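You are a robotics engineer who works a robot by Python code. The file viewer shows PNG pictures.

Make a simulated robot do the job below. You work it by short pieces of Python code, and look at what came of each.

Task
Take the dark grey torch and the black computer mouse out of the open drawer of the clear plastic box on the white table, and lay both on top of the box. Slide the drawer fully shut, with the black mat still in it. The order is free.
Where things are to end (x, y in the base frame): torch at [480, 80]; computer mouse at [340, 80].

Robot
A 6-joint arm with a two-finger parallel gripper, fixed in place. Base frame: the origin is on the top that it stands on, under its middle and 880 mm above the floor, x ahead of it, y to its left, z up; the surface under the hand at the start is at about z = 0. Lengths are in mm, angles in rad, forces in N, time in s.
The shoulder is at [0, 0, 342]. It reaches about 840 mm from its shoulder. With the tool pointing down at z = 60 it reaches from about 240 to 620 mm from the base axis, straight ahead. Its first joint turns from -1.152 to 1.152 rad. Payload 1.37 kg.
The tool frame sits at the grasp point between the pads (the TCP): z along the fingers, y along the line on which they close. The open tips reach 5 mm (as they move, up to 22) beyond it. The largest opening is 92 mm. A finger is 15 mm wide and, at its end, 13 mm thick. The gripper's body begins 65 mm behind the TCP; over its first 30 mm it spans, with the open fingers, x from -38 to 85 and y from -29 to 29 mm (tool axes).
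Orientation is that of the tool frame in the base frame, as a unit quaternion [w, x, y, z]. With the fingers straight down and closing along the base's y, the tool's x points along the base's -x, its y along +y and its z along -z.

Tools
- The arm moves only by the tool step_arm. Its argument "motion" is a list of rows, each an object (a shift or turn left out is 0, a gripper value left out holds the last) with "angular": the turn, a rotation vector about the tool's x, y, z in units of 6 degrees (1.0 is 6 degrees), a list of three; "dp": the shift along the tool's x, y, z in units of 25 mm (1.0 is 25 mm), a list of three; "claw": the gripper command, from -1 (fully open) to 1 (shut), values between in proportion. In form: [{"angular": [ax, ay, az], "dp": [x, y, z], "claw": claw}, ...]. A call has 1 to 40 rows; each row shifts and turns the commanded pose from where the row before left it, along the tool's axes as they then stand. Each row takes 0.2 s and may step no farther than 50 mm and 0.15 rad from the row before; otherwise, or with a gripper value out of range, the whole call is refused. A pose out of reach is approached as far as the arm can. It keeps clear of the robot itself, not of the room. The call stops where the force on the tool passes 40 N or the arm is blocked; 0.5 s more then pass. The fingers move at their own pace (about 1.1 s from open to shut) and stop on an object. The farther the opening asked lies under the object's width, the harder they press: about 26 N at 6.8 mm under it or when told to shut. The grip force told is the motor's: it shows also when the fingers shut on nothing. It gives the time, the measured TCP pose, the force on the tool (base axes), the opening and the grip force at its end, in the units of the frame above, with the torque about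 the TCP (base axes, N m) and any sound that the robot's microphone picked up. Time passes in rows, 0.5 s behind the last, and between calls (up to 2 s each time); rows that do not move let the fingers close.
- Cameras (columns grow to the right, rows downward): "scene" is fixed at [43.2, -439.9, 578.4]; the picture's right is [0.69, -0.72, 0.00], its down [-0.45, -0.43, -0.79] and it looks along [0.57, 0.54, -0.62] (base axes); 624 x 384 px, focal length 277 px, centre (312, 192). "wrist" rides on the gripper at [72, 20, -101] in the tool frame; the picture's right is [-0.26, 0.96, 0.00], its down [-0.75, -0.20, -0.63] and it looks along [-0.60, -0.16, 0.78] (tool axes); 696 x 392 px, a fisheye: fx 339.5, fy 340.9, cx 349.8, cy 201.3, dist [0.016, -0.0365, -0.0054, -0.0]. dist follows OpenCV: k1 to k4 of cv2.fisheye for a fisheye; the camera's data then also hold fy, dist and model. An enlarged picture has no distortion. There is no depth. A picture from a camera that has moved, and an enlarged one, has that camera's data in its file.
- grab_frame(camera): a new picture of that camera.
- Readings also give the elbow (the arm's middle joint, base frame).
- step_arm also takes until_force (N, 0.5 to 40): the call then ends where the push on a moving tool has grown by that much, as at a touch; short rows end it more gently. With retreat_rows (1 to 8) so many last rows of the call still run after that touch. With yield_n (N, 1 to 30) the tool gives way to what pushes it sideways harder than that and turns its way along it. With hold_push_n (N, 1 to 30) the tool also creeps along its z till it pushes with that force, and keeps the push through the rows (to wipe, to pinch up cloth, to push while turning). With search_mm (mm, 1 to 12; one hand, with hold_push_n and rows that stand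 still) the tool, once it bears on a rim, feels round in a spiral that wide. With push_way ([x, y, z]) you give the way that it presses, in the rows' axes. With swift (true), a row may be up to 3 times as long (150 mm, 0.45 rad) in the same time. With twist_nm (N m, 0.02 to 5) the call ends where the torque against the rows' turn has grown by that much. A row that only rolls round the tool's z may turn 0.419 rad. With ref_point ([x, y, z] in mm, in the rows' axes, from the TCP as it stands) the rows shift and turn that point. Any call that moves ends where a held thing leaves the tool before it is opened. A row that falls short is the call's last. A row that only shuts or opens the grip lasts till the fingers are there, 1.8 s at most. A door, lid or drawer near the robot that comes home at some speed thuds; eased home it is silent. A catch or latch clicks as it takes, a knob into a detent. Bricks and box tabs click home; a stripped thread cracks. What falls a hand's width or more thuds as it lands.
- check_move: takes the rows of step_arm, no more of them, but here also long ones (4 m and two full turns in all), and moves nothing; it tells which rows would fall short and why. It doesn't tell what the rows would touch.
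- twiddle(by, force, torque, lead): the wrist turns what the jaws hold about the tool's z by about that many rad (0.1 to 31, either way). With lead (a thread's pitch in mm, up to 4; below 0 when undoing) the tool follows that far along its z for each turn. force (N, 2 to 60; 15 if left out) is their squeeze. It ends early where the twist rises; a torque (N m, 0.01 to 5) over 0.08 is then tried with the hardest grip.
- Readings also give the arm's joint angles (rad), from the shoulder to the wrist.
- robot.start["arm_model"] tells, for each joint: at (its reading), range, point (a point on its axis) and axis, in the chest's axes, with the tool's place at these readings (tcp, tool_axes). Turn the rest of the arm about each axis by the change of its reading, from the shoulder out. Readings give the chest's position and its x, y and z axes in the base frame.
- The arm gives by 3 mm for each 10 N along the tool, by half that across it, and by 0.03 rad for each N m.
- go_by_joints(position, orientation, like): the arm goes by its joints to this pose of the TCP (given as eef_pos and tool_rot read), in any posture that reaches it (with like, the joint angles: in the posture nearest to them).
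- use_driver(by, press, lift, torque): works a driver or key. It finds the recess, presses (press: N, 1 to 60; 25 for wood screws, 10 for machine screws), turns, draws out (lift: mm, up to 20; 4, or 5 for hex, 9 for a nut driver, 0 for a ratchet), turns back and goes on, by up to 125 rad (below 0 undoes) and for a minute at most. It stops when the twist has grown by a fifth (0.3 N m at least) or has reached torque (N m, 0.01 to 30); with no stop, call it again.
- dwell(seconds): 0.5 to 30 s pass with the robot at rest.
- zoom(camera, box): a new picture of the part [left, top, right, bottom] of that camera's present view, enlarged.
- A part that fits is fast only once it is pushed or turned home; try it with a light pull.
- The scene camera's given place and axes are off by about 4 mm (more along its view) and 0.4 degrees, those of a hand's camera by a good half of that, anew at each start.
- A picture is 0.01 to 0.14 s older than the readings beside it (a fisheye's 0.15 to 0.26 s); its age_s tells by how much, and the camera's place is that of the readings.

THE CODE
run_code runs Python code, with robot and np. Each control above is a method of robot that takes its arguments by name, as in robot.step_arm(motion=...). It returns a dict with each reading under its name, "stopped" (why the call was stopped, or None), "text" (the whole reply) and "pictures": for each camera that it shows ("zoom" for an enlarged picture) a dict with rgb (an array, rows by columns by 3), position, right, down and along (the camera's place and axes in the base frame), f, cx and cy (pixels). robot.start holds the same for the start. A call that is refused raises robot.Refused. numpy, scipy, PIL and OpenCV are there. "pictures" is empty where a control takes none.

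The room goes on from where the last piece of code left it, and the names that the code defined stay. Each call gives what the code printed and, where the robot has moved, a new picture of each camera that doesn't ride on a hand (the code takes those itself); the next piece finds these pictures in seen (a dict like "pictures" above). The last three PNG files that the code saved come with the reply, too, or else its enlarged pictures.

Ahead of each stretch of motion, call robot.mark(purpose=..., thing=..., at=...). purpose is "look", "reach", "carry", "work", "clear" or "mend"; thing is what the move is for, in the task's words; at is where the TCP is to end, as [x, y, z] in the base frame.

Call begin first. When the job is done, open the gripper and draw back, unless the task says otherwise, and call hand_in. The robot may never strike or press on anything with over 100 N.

Request:
begin()

```text
The code runs in /workdir/runs/start0.
clock: 0.0
eef_pos: [450.6, -14.7, 293.5]
tool_rot: [-0.001, 0.0, 1.0, 0.0]
wrist_force: [-0.6, -0.1, -0.5]
ft_torque: [0.0, 0.0, -0.03]
opening: 92.2
grasp_force: 0.1
joint angles: [0.031, 0.534, 0.0, 1.693, 0.0, 0.915, -0.031]
elbow: [208.7, -7.8, 636.0]
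chest position: [0.1, -0.2, 341.3]
chest axes: [[1.0, 0.0, 0.0], [0.0, 1.0, 0.0], [0.0, 0.0, 1.0]]
at 0 s; pictures: scene
```

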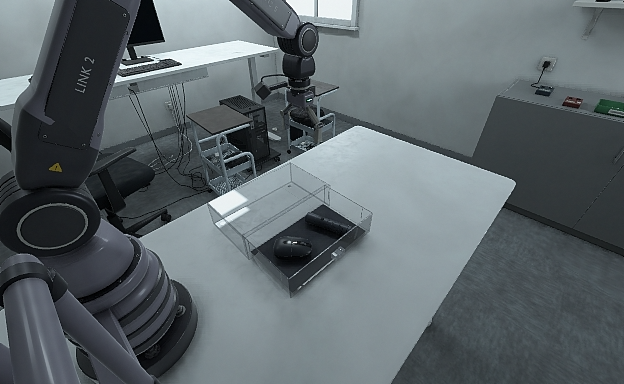

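```python
from PIL import Image
import cv2
print(robot.start.keys())
print(robot.start['arm_model'])
z=robot.zoom(camera='scene',box=[195,145,390,310])
p=z['pictures']['zoom']
print({k:v for k,v in p.items() if k!='rgb'},p['rgb'].shape)
Image.fromarray(p['rgb']).save('z1.png')
w=robot.grab_frame(camera='wrist')
pw=w['pictures']['wrist']
print({k:v for k,v in pw.items() if k!='rgb'},pw['rgb'].shape)
Image.fromarray(pw['rgb']).save('w1.png')
print(w['text'])
```

```text
dict_keys(['stopped', 'text', 'clock', 'eef_pos', 'tool_rot', 'wrist_force', 'ft_torque', 'opening', 'grasp_force', 'joint angles', 'elbow', 'chest position', 'chest axes', 'pictures', 'arm_model'])
{'at': [0.03142, 0.53425, 0.0, 1.69349, -0.00017, 0.91385, -0.03107], 'range': [[-1.11701, 1.11701], [-1.46608, 2.05949], [0.0, 0.0], [0.03491, 2.56563], [-2.86234, 2.86234], [-2.00713, 2.00713], [-3.00197, 3.00197]], 'point': [[0.0, 0.0, -122.0], [0.0, 0.0, 0.0], [54.7, -1.7, 92.6], [208.6, -6.5, 292.9], [298.6, -9.4, 262.0], [450.1, -14.1, 145.1], [450.1, -14.1, 77.1]], 'axis': [[0.0, 0.0, -1.0], [0.0313, 0.9995, 0.0], [0.0, 0.0, 0.0], [0.0313, 0.9995, 0.0], [0.7914, -0.0248, -0.6107], [0.0312, 0.9995, -0.0002], [0.0, -0.0002, -1.0]], 'slides': [False, False, False, False, False, False, False], 'tcp': [450.1, -14.1, -48.9], 'tool_axes': [[-1.0, 0.0001, 0.0], [0.0001, 1.0, -0.0002], [0.0, -0.0002, -1.0]]}
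{'position': array([  43.2, -439.9,  578.4]), 'right': array([ 0.6893, -0.7245,  0.    ]), 'down': array([-0.4468, -0.4251, -0.7872]), 'along': array([ 0.5703,  0.5426, -0.6167]), 'f': 645.1, 'cx': 357.4, 'cy': 109.4, 'age_s': 0.031} (384, 624, 3)
{'position': array([378.1,   5.8, 393.5]), 'right': array([2.625e-01, 9.649e-01, 3.000e-04]), 'down': array([ 0.7531, -0.2051,  0.6251]), 'along': array([ 0.6033, -0.1639, -0.7806]), 'f': 339.5, 'cx': 349.8, 'cy': 201.3, 'fy': 340.9, 'dist': array([ 0.016 , -0.0365, -0.0054, -0.    ]), 'model': 'fisheye', 'age_s': 0.183} (392, 696, 3)
taken
at 0 s; pictures: z1.png, w1.png
```

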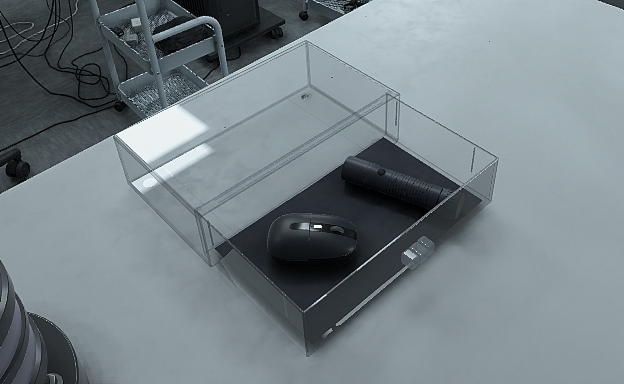

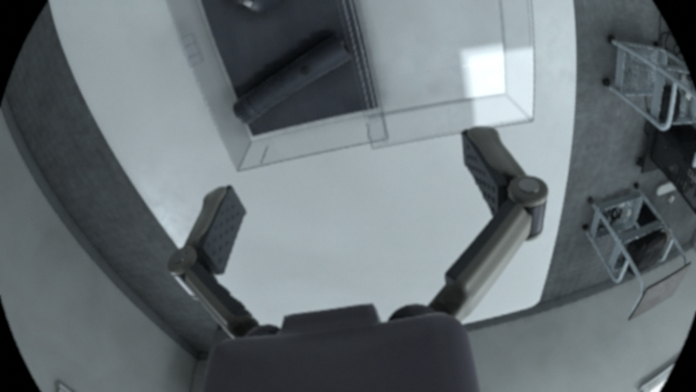

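```python
cams={}
def zz(name,cam,box,scale=2):
    z=robot.zoom(camera=cam,box=box); p=z['pictures']['zoom']; cams[name]=p
    im=Image.fromarray(p['rgb']); im=im.resize((im.width*scale,im.height*scale),Image.BICUBIC); im.save(name+'.png')
    p['scale']=scale
    print(name,{k:v for k,v in p.items() if k!='rgb'},p['rgb'].shape)
    return p
zz('sA','scene',[200,155,380,300])
zz('sB','scene',[262,200,366,264])
zz('wA','wrist',[170,0,550,200])
```

```text
sA {'position': array([  43.2, -439.9,  578.4]), 'right': array([ 0.6893, -0.7245,  0.    ]), 'down': array([-0.4468, -0.4251, -0.7872]), 'along': array([ 0.5703,  0.5426, -0.6167]), 'f': 734.1, 'cx': 370.3, 'cy': 98.0, 'age_s': 0.031, 'scale': 2} (384, 624, 3)
sB {'position': array([  43.2, -439.9,  578.4]), 'right': array([ 0.6893, -0.7245,  0.    ]), 'down': array([-0.4468, -0.4251, -0.7872]), 'along': array([ 0.5703,  0.5426, -0.6167]), 'f': 1663.2, 'cx': 300.0, 'cy': -48.0, 'age_s': 0.031, 'scale': 2} (384, 624, 3)
wA {'position': array([378.1,   5.8, 393.5]), 'right': array([2.625e-01, 9.649e-01, 3.000e-04]), 'down': array([ 0.7531, -0.2051,  0.6251]), 'along': array([ 0.6033, -0.1639, -0.7806]), 'f': 471.5, 'cx': 322.6, 'cy': 535.6, 'age_s': 0.183, 'scale': 2} (696, 696, 3)
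at 0 s; pictures: sA.png, sB.png, wA.png
```

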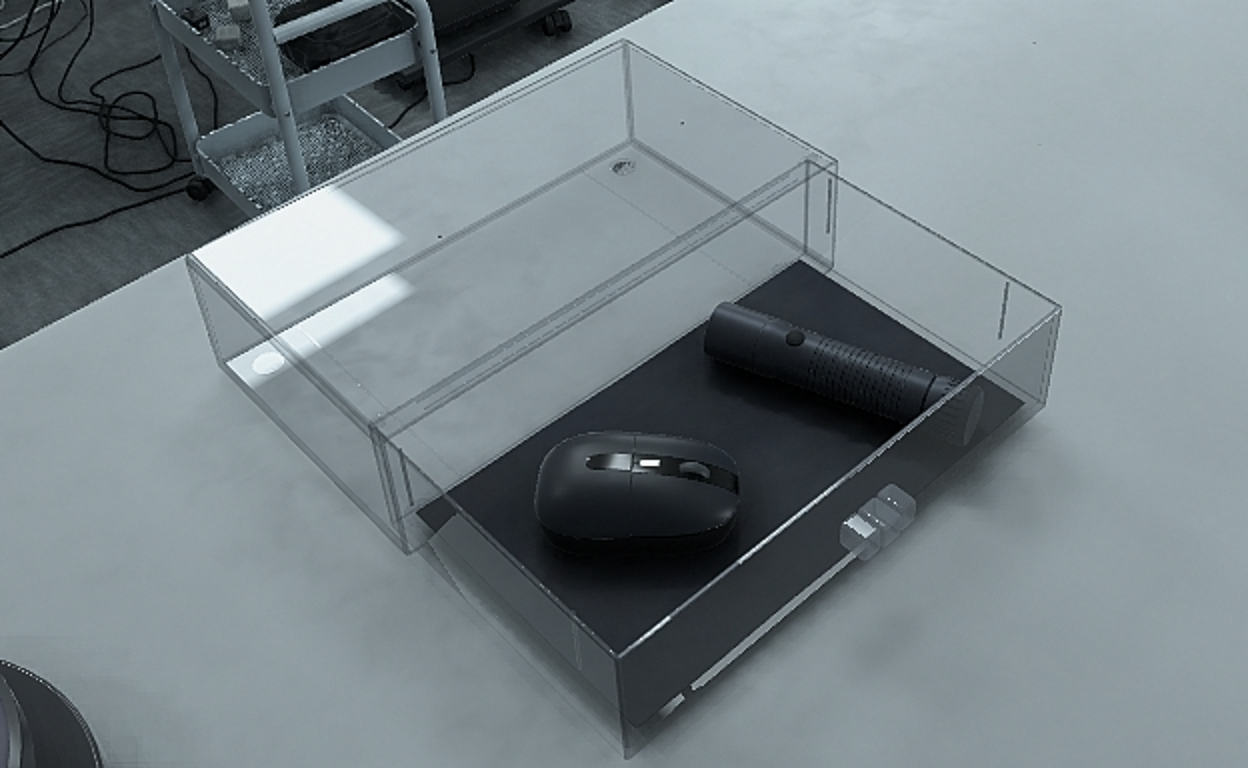

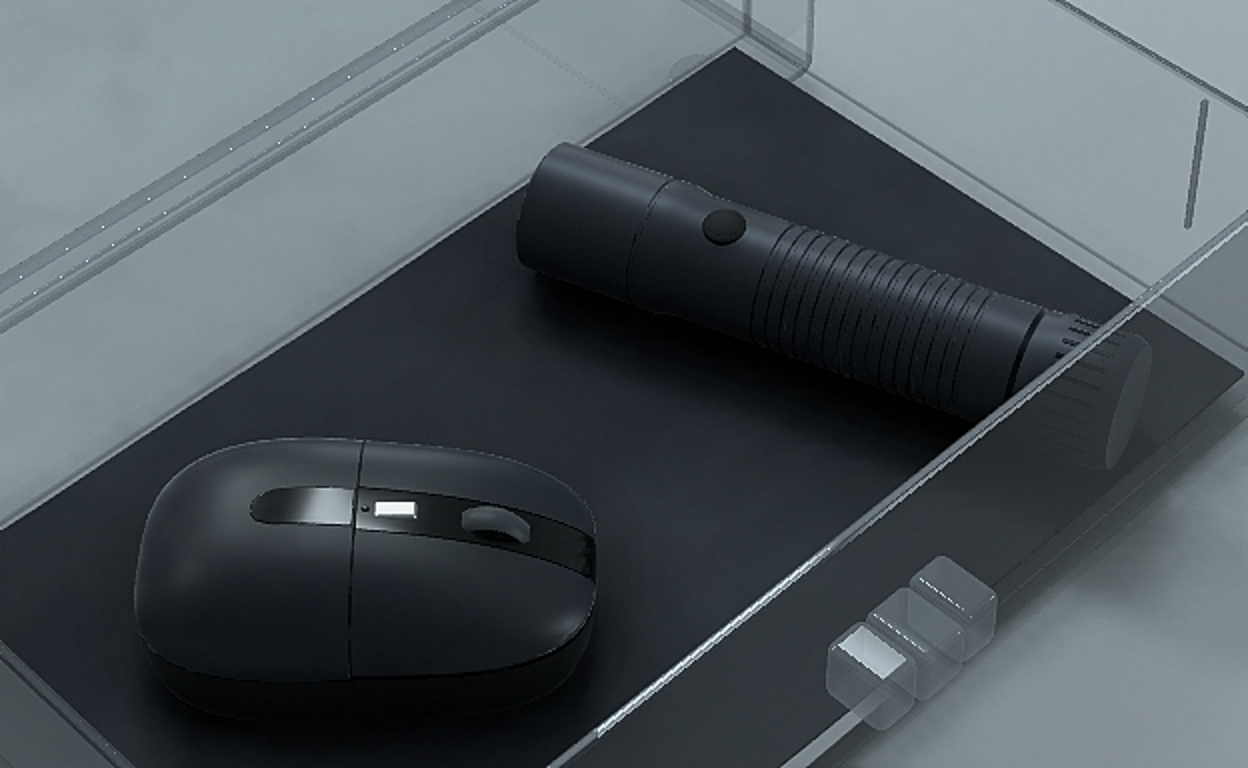

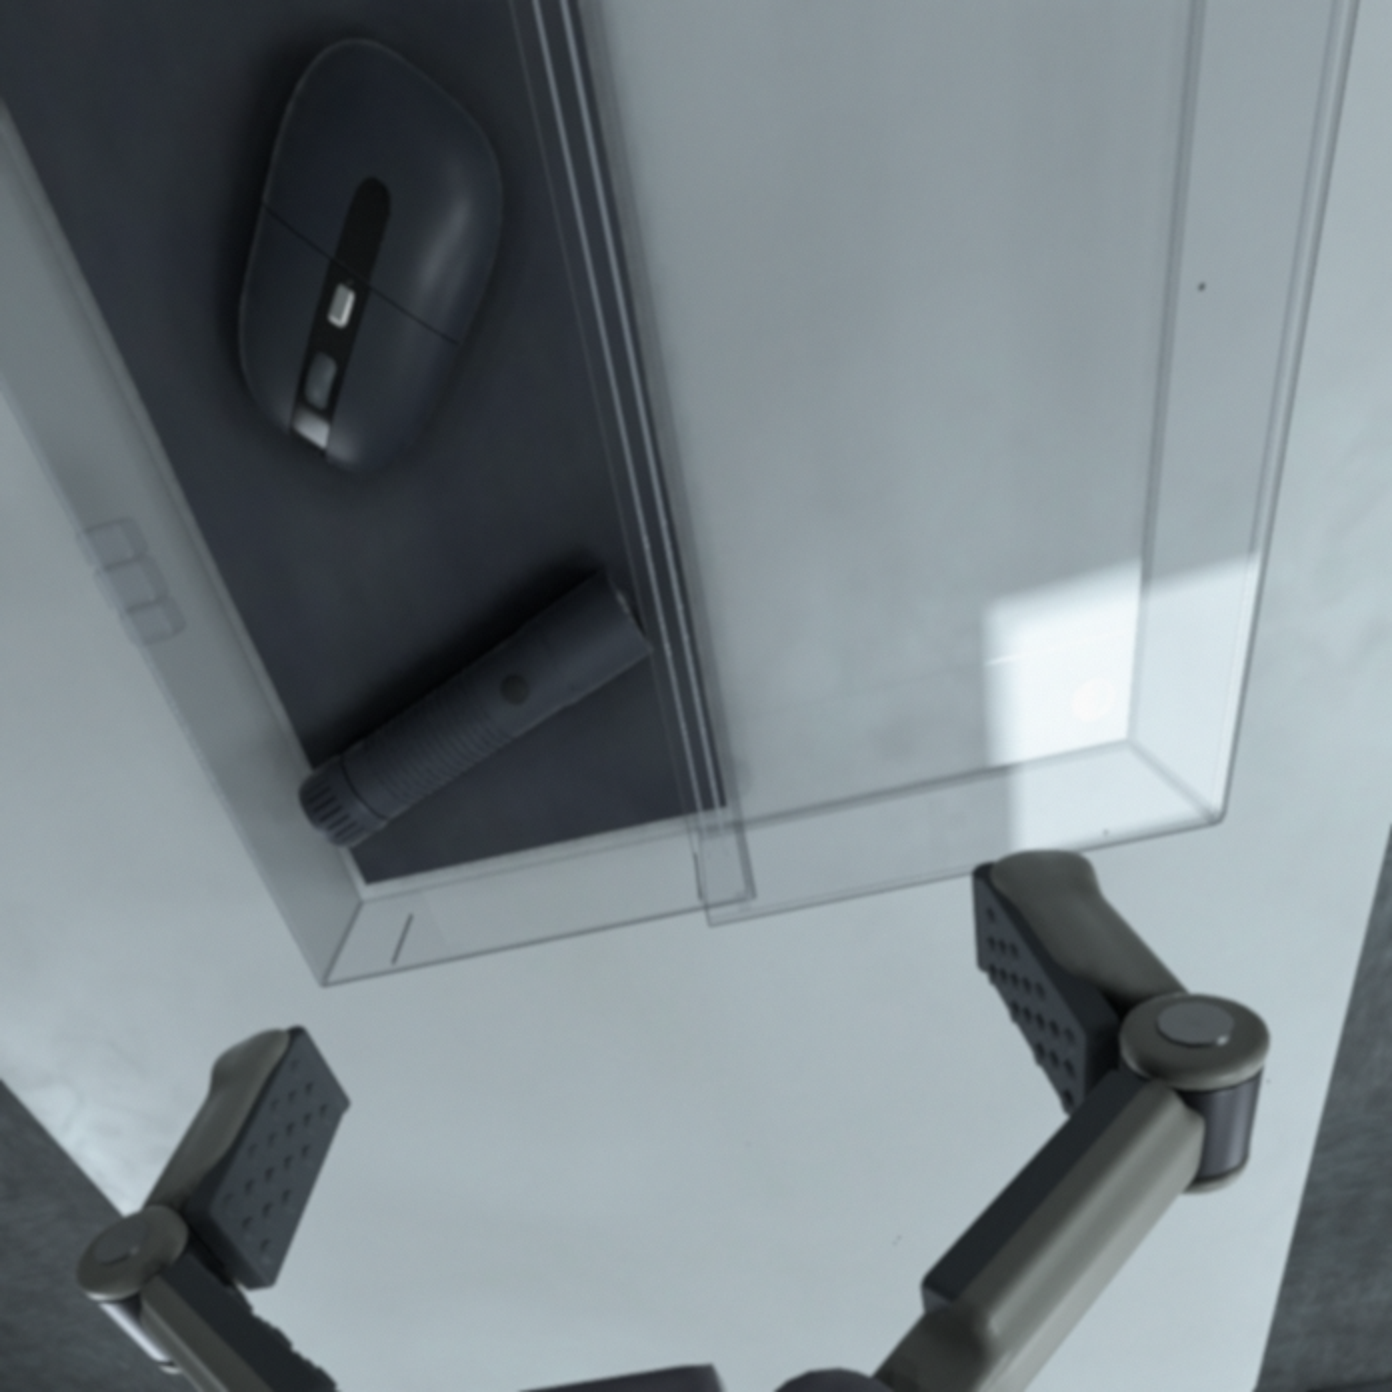

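```python
np.set_printoptions(precision=1,suppress=True)
def ray(name,u,v):
    p=cams[name]; s=p.get('scale',1)
    u=(u+0.5)/s-0.5; v=(v+0.5)/s-0.5
    d=p['right']*(u-p['cx'])/p['f']+p['down']*(v-p['cy'])/p['f']+p['along']
    return np.array(p['position'],float),d/np.linalg.norm(d)
def tri(*obs):
    A=np.zeros((3,3));b=np.zeros(3);rs=[]
    for o in obs:
        c,d=ray(*o);M=np.eye(3)-np.outer(d,d);A+=M;b+=M@c;rs.append((c,d))
    X=np.linalg.solve(A,b)
    e=[np.linalg.norm(np.cross(X-c,d)) for c,d in rs]
    return X,np.array(e)
def onz(name,u,v,z):
    c,d=ray(name,u,v);return c+d*(z-c[2])/d[2]
def proj(name,X):
    p=cams[name]; s=p.get('scale',1); q=np.array(X,float)-p['position']
    u=p['cx']+p['f']*(q@p['right'])/(q@p['along']); v=p['cy']+p['f']*(q@p['down'])/(q@p['along'])
    return np.array([(u+.5)*s-.5,(v+.5)*s-.5])
P={'drawer top front far':[('sA',1061,308),('wA',325,986)],
'box top front far':[('sA',837,161),('wA',709,925)],
'box top back far':[('sA',625,40),('wA',1223,820)],
'box bot back far':[('sA',632,143),('wA',1130,742)],
'mat back far':[('sB',735,47),('wA',726,805)],
'mat front far':[('sB',1244,373),('wA',366,884)],
'torch button':[('sB',724,226),('wA',514,689)],
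'mouse white':[('sB',395,509),('wA',341,305)],
'mouse wheel':[('sB',496,520),('wA',321,378)],
'speck1':[('sA',682,123),('wA',1106,832)],
'speck2':[('sA',439,237),('wA',1201,287)],
'drawer back top far':[('sA',808,161),('wA',754,897)],
'handle':[('sB',915,630),('wA',133,582)],
}
for k,o in P.items(): print(k,*tri(*o))
```

```text
drawer top front far [ 551.4 -176.9   73.8] [3. 3.]
box top front far [560.3 -19.4  81.2] [2.9 2.9]
box top back far [566.6 163.6  80.7] [2.8 2.8]
box bot back far [567.7 163.6  -0.5] [2.6 2.6]
mat back far [547.2  -5.3   8.2] [3.2 3.2]
mat front far [ 541.5 -170.7    7.8] [3.4 3.4]
torch button [470.2 -69.7  39.2] [3. 3.]
mouse white [354.9 -79.6  44. ] [2.8 2.8]
mouse wheel [369.1 -94.6  40.1] [3.4 3.4]
speck1 [607.1 155.5  -0.6] [2.5 2.5]
speck2 [419.3 178.4  -0.5] [2.1 2.1]
drawer back top far [557.1  -0.7  73.6] [2.7 2.7]
handle [ 403.3 -180.4   44.8] [4. 4.]
at 0 s; pictures: none, as the robot has not moved
```

```python
for k,(n,u,v,z) in {'box top back near':('sA',187,258,81),'box top front near':('sA',372,427,81),'box bot front near':('sA',408,554,0),'box bot back near':('sA',220,364,0),
 'drawer top front near':('sA',618,657,74),'drawer bot front near':('sA',626,757,3),'drawer bot front far':('sA',1046,404,3),'drawer top front far':('sA',1061,308,74),'box top front far':('sA',837,161,81),'box top back far':('sA',625,40,81),'mat back near':('sA',416,513,8)}.items():
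    print(k,onz(n,u,v,z))
print('wrist')
for k,(n,u,v,z) in {'drawer top front far':('wA',325,986,74),'box top front far':('wA',709,925,81),'box top back far':('wA',1223,820,81),'box top back edge':('wA',1360,0,81),'drawer top front edge':('wA',0,375,74),'box top front edge':('wA',511,0,81),
 'mat bf':('wA',726,805,8),'mat ff':('wA',366,884,8),'mat front edge':('wA',0,95,8),
 'torch head c1':('wA',603,570,24),'torch head c2':('wA',654,650,24),'torch tail 1':('wA',305,780,23),'torch tail 2':('wA',350,848,23),'btn':('wA',514,689,38),
 'mouse seam L':('wA',262,203,28),'mouse seam R':('wA',459,344,28),'mouse front':('wA',308,440,25),'mouse wheel':('wA',321,378,40),'mouse white':('wA',341,305,44),'strip end':('wA',373,180,44)}.items():
    print(k,onz(n,u,v,z))
zz('sC','scene',[315,230,355,275])
zz('wB','wrist',[160,0,380,130])
```

```text
box top back near [266.3 171.2  81. ]
box top front near [262.8   2.2  81. ]
box bot front near [261.5  -8.1   0. ]
box bot back near [268.1 175.1   0. ]
drawer top front near [ 260.7 -165.4   74. ]
drawer bot front near [ 260.1 -165.7    3. ]
drawer bot front far [ 557.2 -177.4    3. ]
drawer top front far [ 555.1 -177.1   74. ]
box top front far [564.3 -19.2  81. ]
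box top back far [569.2 162.4  81. ]
mat back near [276.3   3.6   8. ]
wrist
drawer top front far [ 548.1 -174.8   74. ]
box top front far [557.4 -18.1  81. ]
box top back far [563.8 164.7  81. ]
box top back edge [366.8 173.5  81. ]
drawer top front edge [ 343.9 -167.3   74. ]
box top front edge [317.3  -8.6  81. ]
mat bf [544.3  -3.8   8. ]
mat ff [ 538.  -168.5    8. ]
mat front edge [ 281.9 -159.4    8. ]
torch head c1 [441.4 -26.9  24. ]
torch head c2 [471.8 -16.4  24. ]
torch tail 1 [ 482.9 -165.    23. ]
torch tail 2 [ 514.6 -160.8   23. ]
btn [467.8 -68.2  38. ]
mouse seam L [324.9 -93.2  28. ]
mouse seam R [369.5 -51.1  28. ]
mouse front [ 379.6 -108.5   25. ]
mouse wheel [366.4 -92.6  40. ]
mouse white [352.7 -78.   44. ]
strip end [331.  -57.6  44. ]
sC {'position': array([  43.2, -439.9,  578.4]), 'right': array([ 0.7, -0.7,  0. ]), 'down': array([-0.4, -0.4, -0.8]), 'along': array([ 0.6,  0.5, -0.6]), 'f': 2365.4, 'cx': 115.7, 'cy': -324.3, 'age_s': 0.031, 'scale': 2} (384, 624, 3)
wB {'position': array([378.1,   5.8, 393.5]), 'right': array([0.3, 1. , 0. ]), 'down': array([ 0.8, -0.2,  0.6]), 'along': array([ 0.6, -0.2, -0.8]), 'f': 832.2, 'cx': 611.8, 'cy': 759.6, 'age_s': 0.183, 'scale': 2} (696, 696, 3)
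at 0 s; pictures: sC.png, wB.png
```

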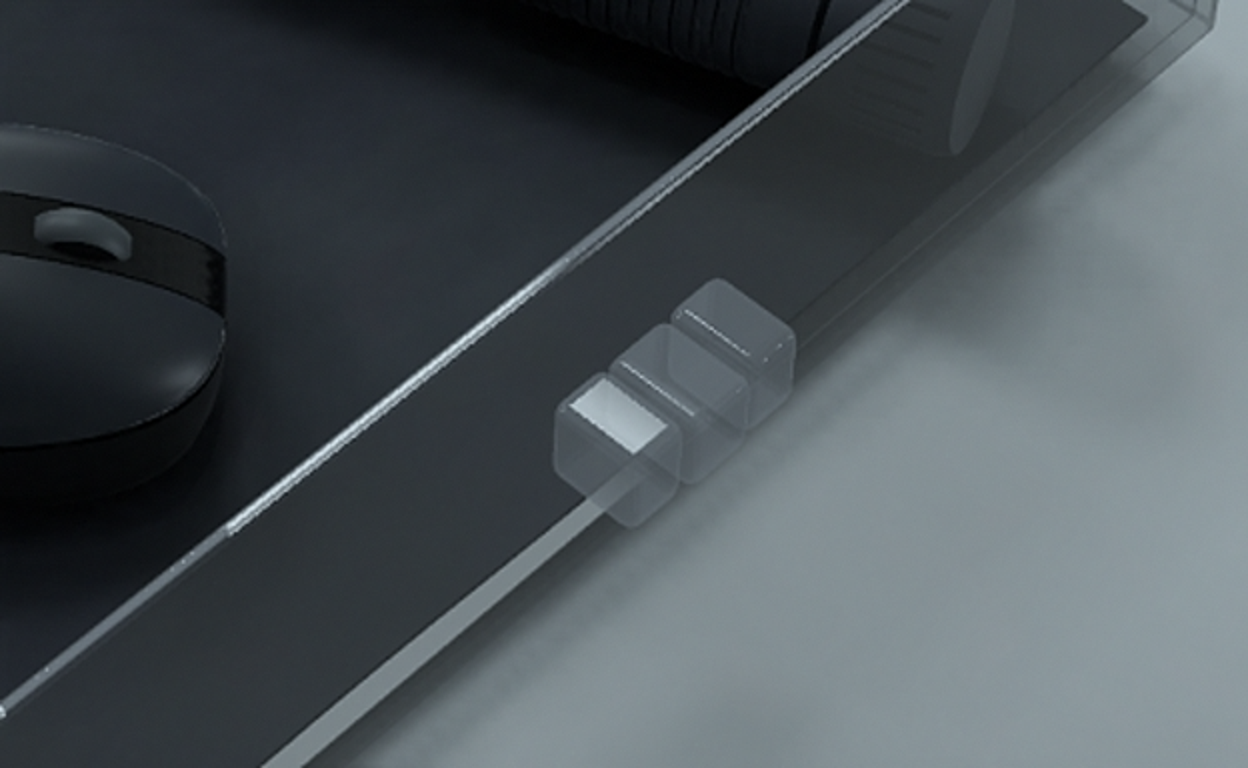

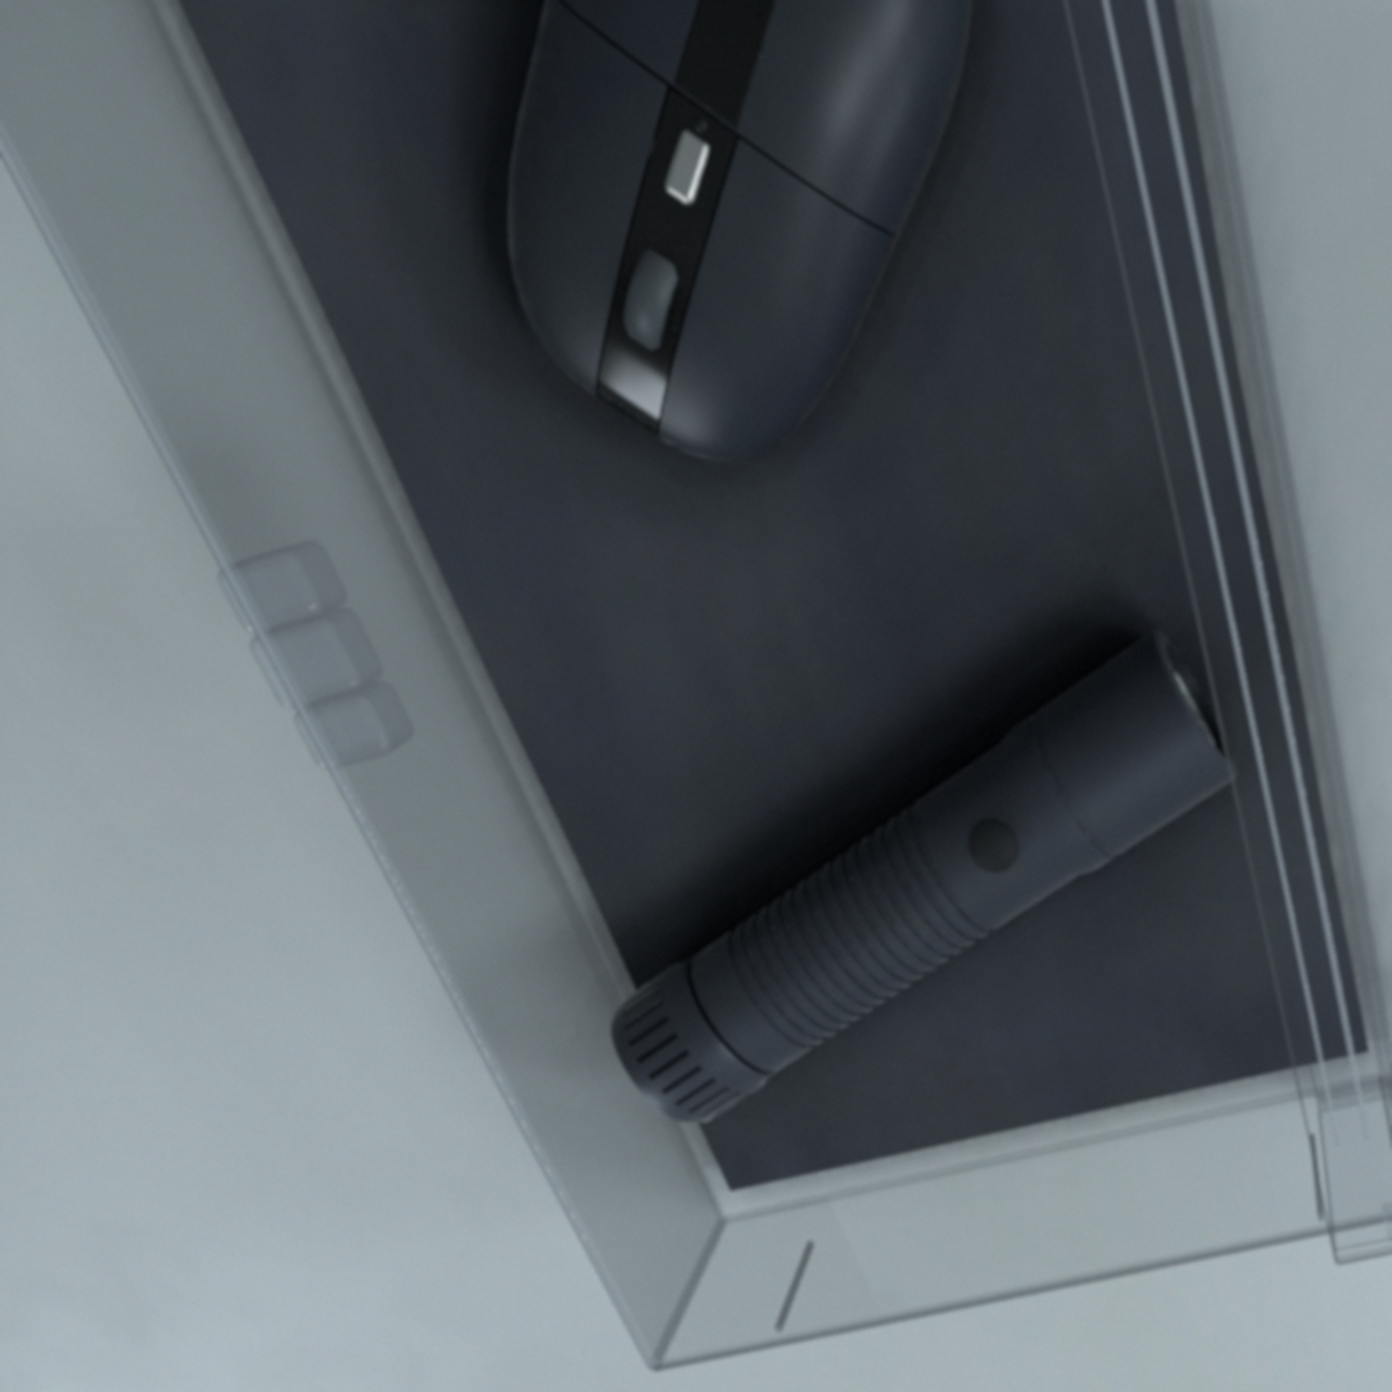

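```python
np.set_printoptions(precision=2,suppress=True)
zz('sG','scene',[240,50,345,150])
zz('sM','scene',[268,228,320,264])
zz('wM','wrist',[190,0,330,60])
```

```text
sG {'position': array([  43.2, -439.9,  578.4]), 'right': array([ 0.69, -0.72,  0.  ]), 'down': array([-0.45, -0.43, -0.79]), 'along': array([ 0.57,  0.54, -0.62]), 'f': 1064.5, 'cx': 386.9, 'cy': 545.3, 'age_s': 0.031, 'scale': 2} (384, 624, 3)
sM {'position': array([  43.2, -439.9,  578.4]), 'right': array([ 0.69, -0.72,  0.  ]), 'down': array([-0.45, -0.43, -0.79]), 'along': array([ 0.57,  0.54, -0.62]), 'f': 2956.8, 'cx': 504.0, 'cy': -384.0, 'age_s': 0.031, 'scale': 2} (384, 624, 3)
wM {'position': array([378.1,   5.8, 393.5]), 'right': array([0.26, 0.96, 0.  ]), 'down': array([ 0.75, -0.21,  0.63]), 'along': array([ 0.6 , -0.16, -0.78]), 'f': 1316.9, 'cx': 777.1, 'cy': 1124.8, 'age_s': 0.183, 'scale': 2} (696, 696, 3)
at 0 s; pictures: sG.png, sM.png, wM.png
```

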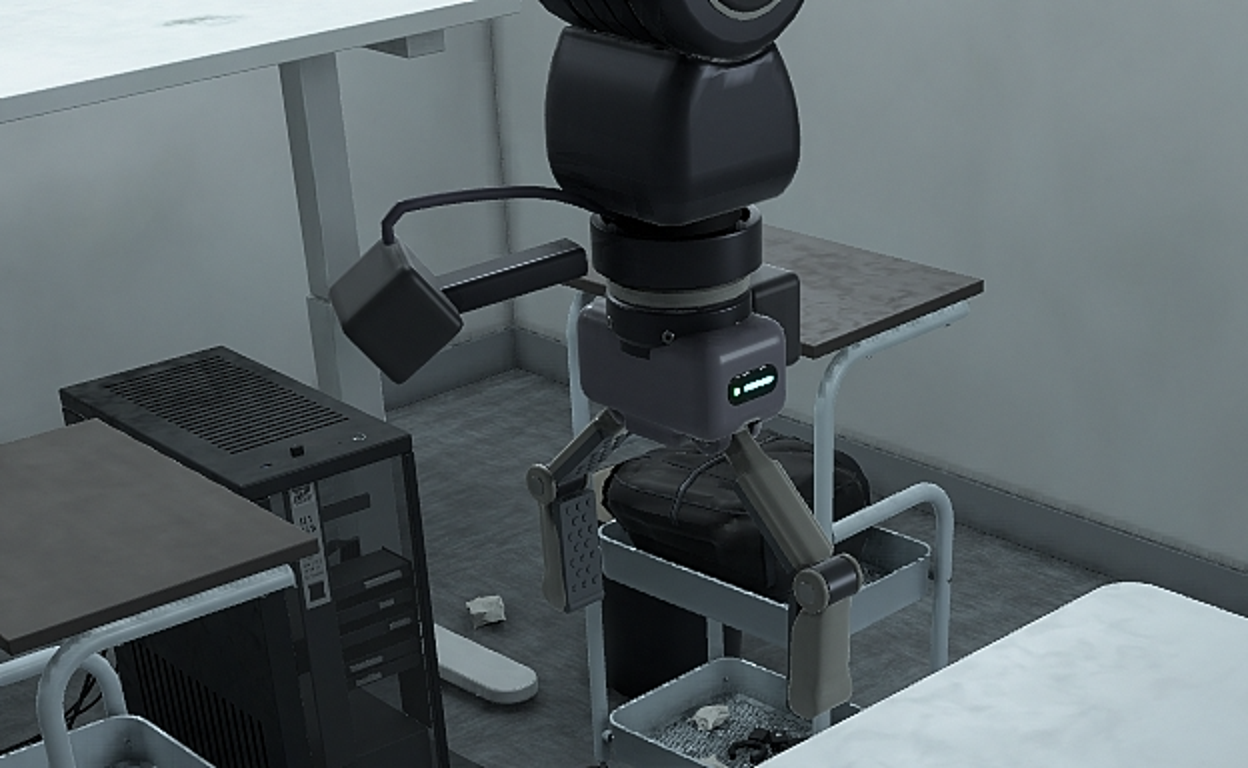

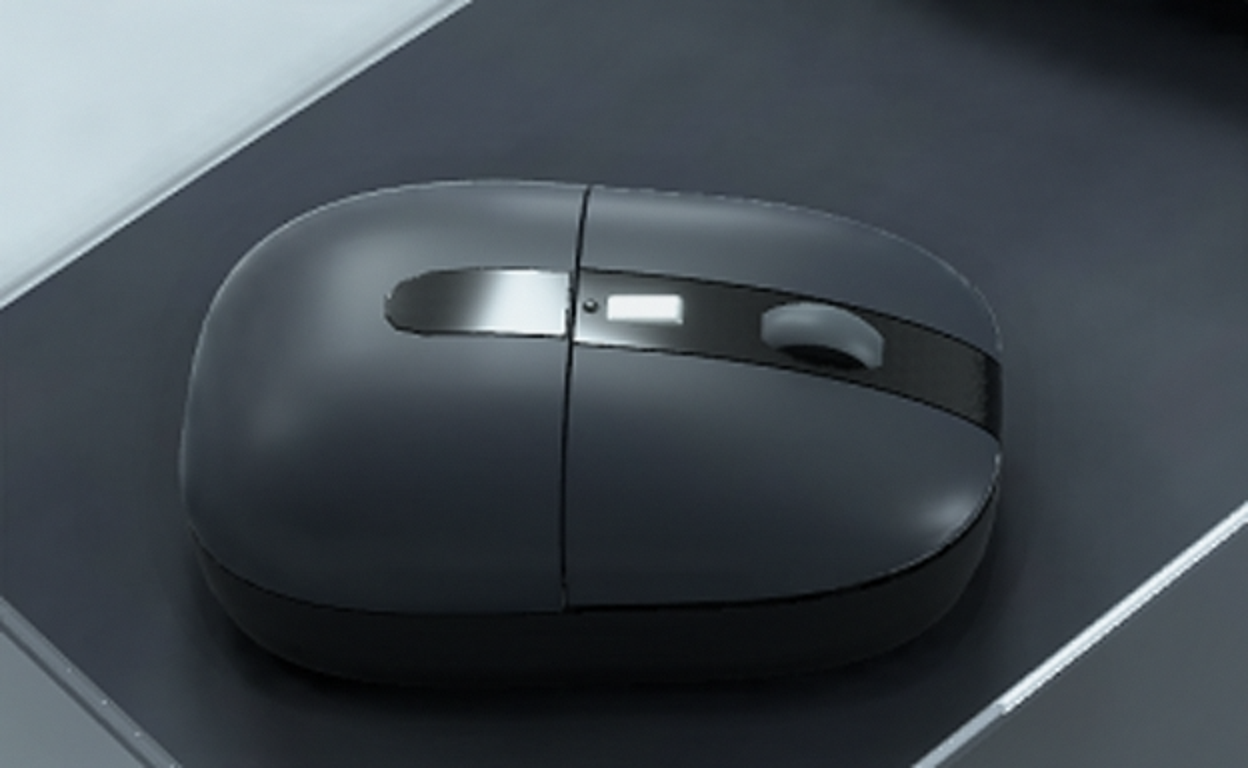

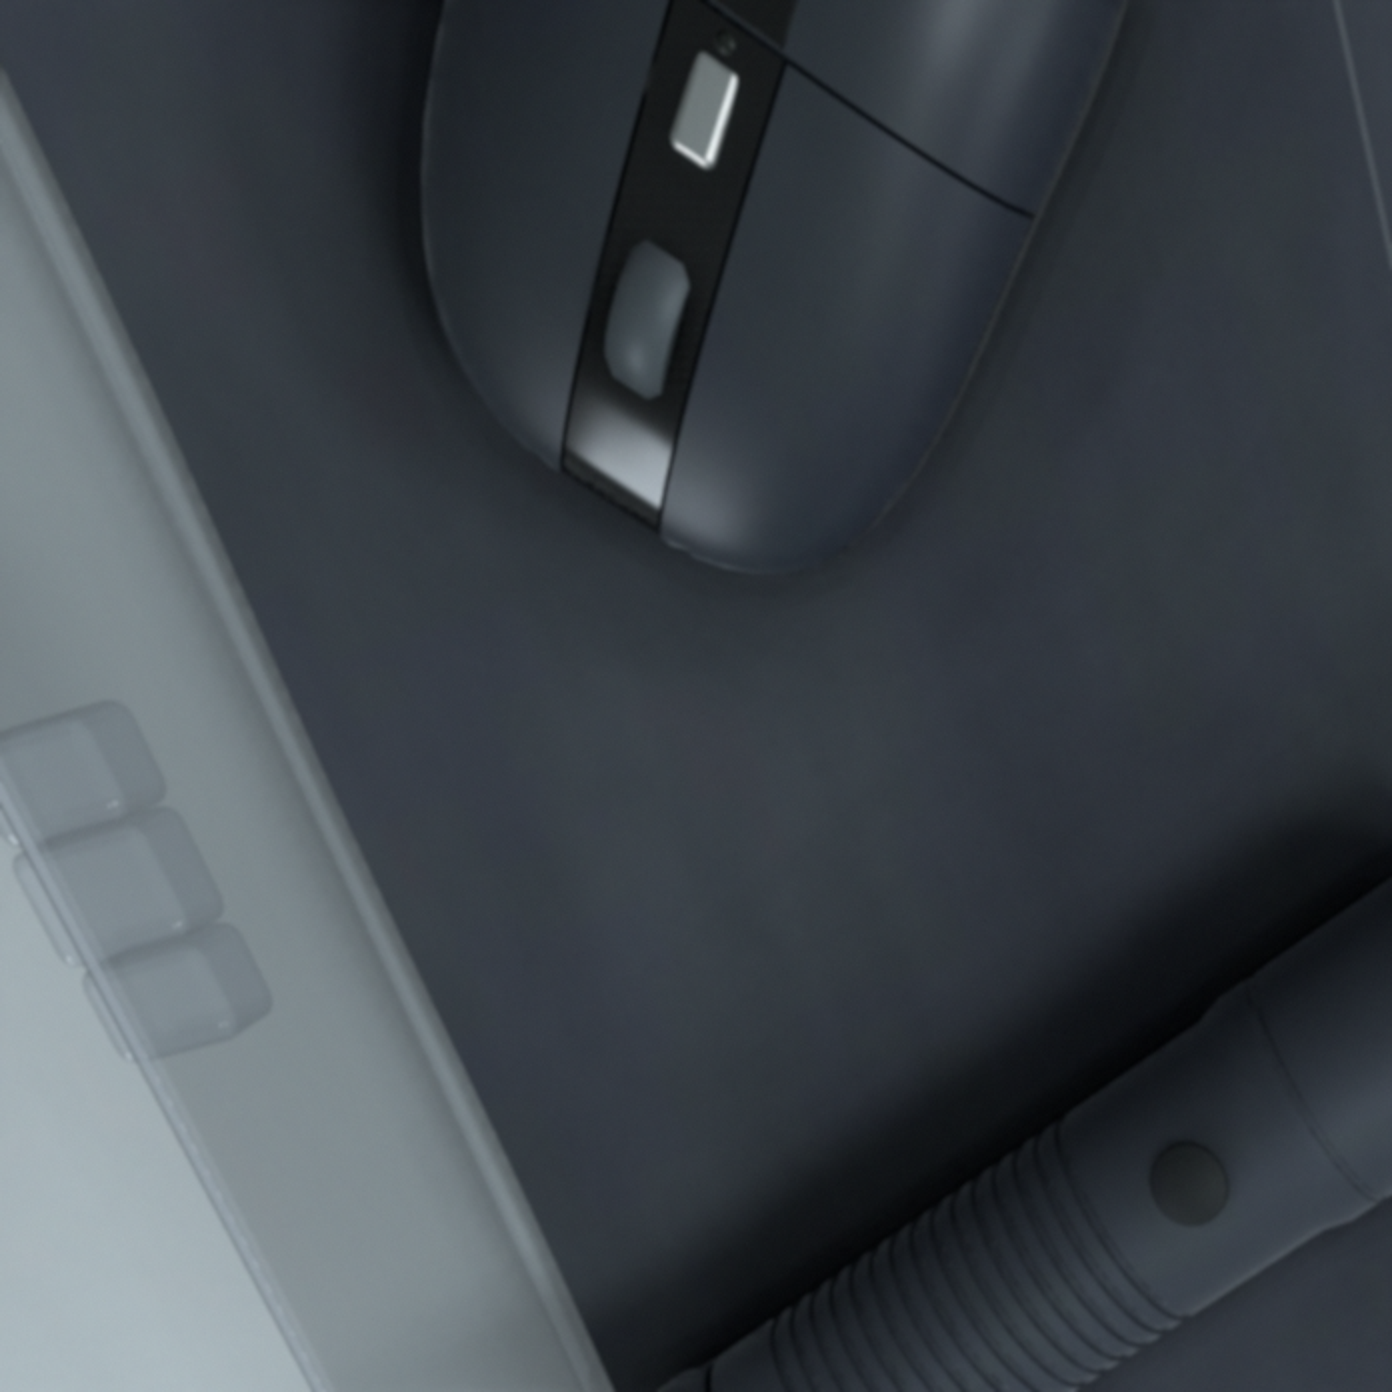

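```python
np.set_printoptions(precision=1,suppress=True)
T0=np.array(robot.start['eef_pos'])
for k,o in {'knuckle -y':[('sG',811,591),('wA',113,1253)],'knuckle +y':[('sG',536,484),('wA',1196,1025)],
 'tip +y pad near corner':[('sG',569,612),('wA',980,868)],'tip +y pad far corner':[('sG',603,597),('wA',978,966)]}.items():
    X,e=tri(*o);print(k,X-T0,e)
for k,o in {'seam near':[('sM',565,608),('wA',262,203)],'strip end':[('sM',385,305),('wA',375,178)],'dot':[('sM',590,305),('wM',726,42)],'white':[('sM',645,307),('wM',706,108)],
 'front strip L':[('sM',998,443),('wM',562,468)],'front strip R':[('sM',1000,365),('wM',660,530)],'btn':[('sB',724,226),('wB',994,845)]}.items():
    print(k,*tri(*o))
def topdown(name,z,x0,x1,y0,y1,res=4):
    p=cams[name]
    ys=np.arange(y1,y0,-1/res); xs=np.arange(x1,x0,-1/res)
    Y,X=np.meshgrid(ys,xs)
    q=np.stack([X,Y,np.full_like(X,z)],-1)-p['position']
    w=q@p['along']; u=p['cx']+p['f']*(q@p['right'])/w; v=p['cy']+p['f']*(q@p['down'])/w
    im=cv2.remap(p['rgb'],u.astype(np.float32),v.astype(np.float32),cv2.INTER_CUBIC)
    im=(255*(im/255.)**0.6).astype(np.uint8).copy()
    for x in range(int(np.ceil(x0/20)*20),int(x1),20):
        r=int((x1-x)*res); cv2.line(im,(0,r),(im.shape[1],r),(255,255,0),1); cv2.putText(im,str(x),(2,r-2),0,0.45,(255,0,0),1)
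    for y in range(int(np.ceil(y0/20)*20),int(y1),20):
        c=int((y1-y)*res); cv2.line(im,(c,0),(c,im.shape[0]),(255,255,0),1); cv2.putText(im,str(y),(c+2,12),0,0.45,(255,0,0),1)
    return im
Image.fromarray(topdown('wA',24,270,570,-200,20)).save('td.png')
```

```text
knuckle -y [ -8.5 -58.2  32.2] [1.8 1.8]
knuckle +y [-9.7 54.7 31.7] [1.9 1.9]
tip +y pad near corner [-7.7 45.9 -7.7] [2. 2.]
tip +y pad far corner [ 6.5 45.1 -7.3] [1.7 1.7]
seam near [326.9 -95.1  27.1] [2.6 2.6]
strip end [333.2 -58.3  45.8] [2.7 2.7]
dot [350.7 -75.   44.3] [2.7 2.7]
white [355.  -79.5  43.8] [3. 3.]
front strip L [ 379.  -114.5   26.8] [3.1 3.1]
front strip R [ 387.6 -106.4   27.1] [3.3 3.3]
btn [470.6 -69.3  38.8] [3. 3.]
at 0 s; pictures: td.png
```

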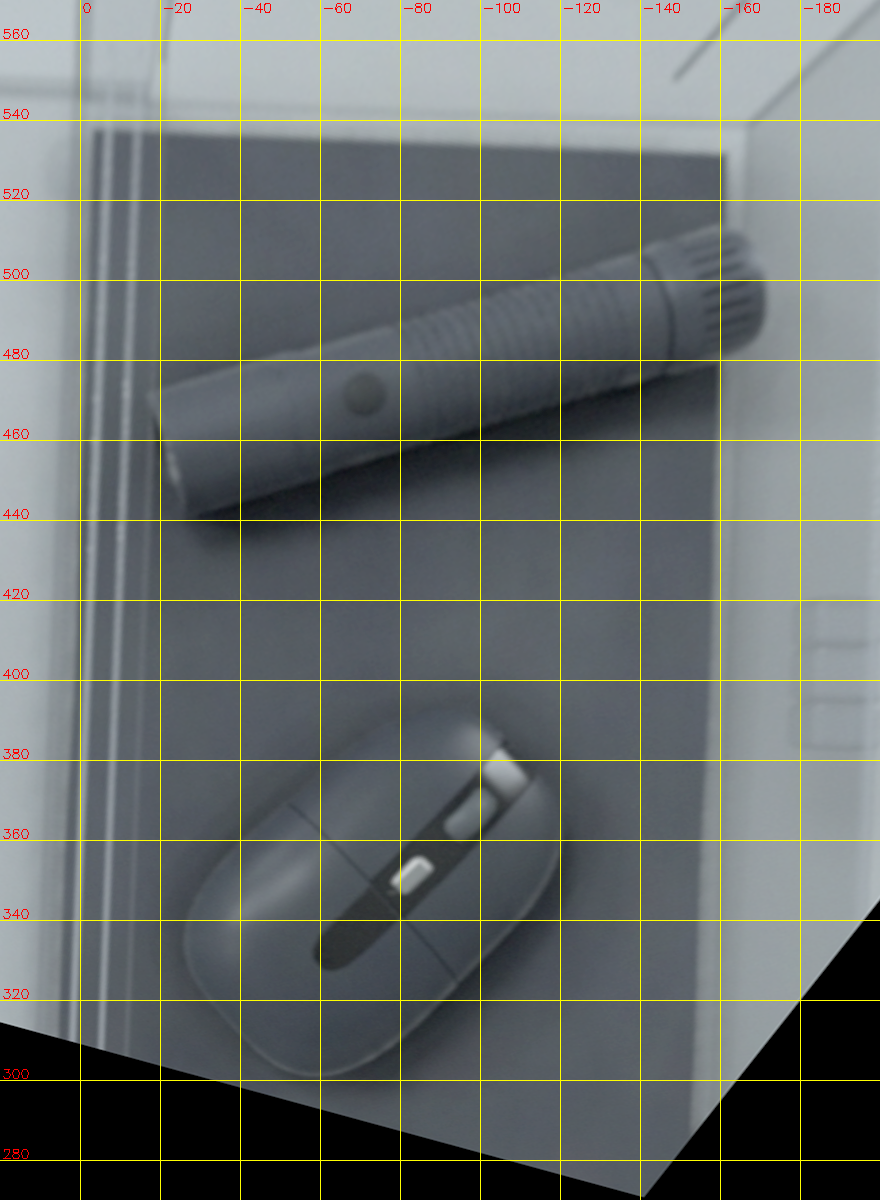

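```python
from scipy.spatial.transform import Rotation as Rot
from scipy.interpolate import PchipInterpolator
last=robot.start
def Rq(q): return Rot.from_quat([q[1],q[2],q[3],q[0]])
Rdown=Rot.from_matrix(np.array([[-1,0,0],[0,1,0],[0,0,-1.]]))
def Ry(psi): return Rot.from_euler('z',psi,degrees=True)*Rdown
def yaw_of(r):
    y=Rq(r['tool_rot']).as_matrix()[:,1]; return np.degrees(np.arctan2(-y[0],y[1]))
def claw(op): return float(np.clip(1-op/46.,-1,1))
def rows_from(poses,claws=None):
    p=np.array(last['eef_pos'],float); R=Rq(last['tool_rot']); rows=[]
    for i,(q,psi) in enumerate(poses):
        R2=Ry(psi); q=np.array(q,float)
        row={'dp':[float(a) for a in R.inv().apply(q-p)/25],'angular':[float(a) for a in (R.inv()*R2).as_rotvec()/np.radians(6)]}
        if claws is not None and claws[i] is not None: row['claw']=claws[i]
        rows.append(row); p=q;R=R2
    return rows
def path(wps,n,ease=True):
    # wps: [x,y,z,yaw]; starts at the present pose; monotone spline, eased in and out
    W=np.array([list(last['eef_pos'])+[yaw_of(last)]]+[list(w) for w in wps],float)
    d=np.r_[0,np.cumsum(np.sqrt((np.diff(W[:,:3],axis=0)**2).sum(1)+(np.diff(W[:,3])*3)**2))]
    f=PchipInterpolator(d,W,axis=0)
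    t=np.linspace(0,1,400); v=np.minimum(1,np.minimum(t/0.2,(1-t)/0.3))*0.85+0.15 if ease else np.ones_like(t)
    s=np.r_[0,np.cumsum((v[1:]+v[:-1])/2)]; s/=s[-1]
    S=np.interp(np.arange(1,n+1)/n,t,s)*d[-1]
    Q=f(S); return [(q[:3],q[3]) for q in Q]
def go(rows,**k):
    global last
    r=robot.step_arm(motion=rows,**k); last=r
    print(r['text']); print('yaw',round(yaw_of(r),1)); return r
ps=path([[362,-65,190,-38],[346,-71.5,115,-46]],11)
rows=rows_from(ps,[claw(80)]*len(ps))
print(robot.check_move(motion=rows)['text'])
robot.mark(purpose='reach',thing='black computer mouse',at=[346,-71.5,28])
r=go(rows)
Image.fromarray(robot.grab_frame(camera='wrist')['pictures']['wrist']['rgb']).save('w2.png')
zz('w2z','wrist',[200,0,520,320])
```

```text
every row is in reach
clock: 2.7
eef_pos: [346.3, -69.5, 113.2]
tool_rot: [0.0, 0.391, 0.92, 0.003]
wrist_force: [0.0, -0.2, -0.2]
ft_torque: [0.0, 0.0, -0.01]
opening: 80.1
grasp_force: 0.0
joint angles: [0.202, 0.766, 0.0, 2.189, 0.016, 0.187, 0.585]
elbow: [265.5, -55.7, 578.3]
joints allow a turn about the tool's z of: [2.443, -3.665]
chest position: [0.1, -0.2, 341.3]
chest axes: [[1.0, 0.0, 0.0], [0.0, 1.0, 0.0], [0.0, 0.0, 1.0]]
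yaw -46.1
w2z {'position': array([310.7,  -4.9, 216.6]), 'right': array([0.9, 0.5, 0. ]), 'down': array([ 0.4, -0.7,  0.6]), 'along': array([ 0.3, -0.5, -0.8]), 'f': 587.8, 'cx': 320.8, 'cy': 451.6, 'age_s': 0.192, 'scale': 2} (696, 696, 3)
at 3 s; pictures: scene, w2.png, w2z.png
```

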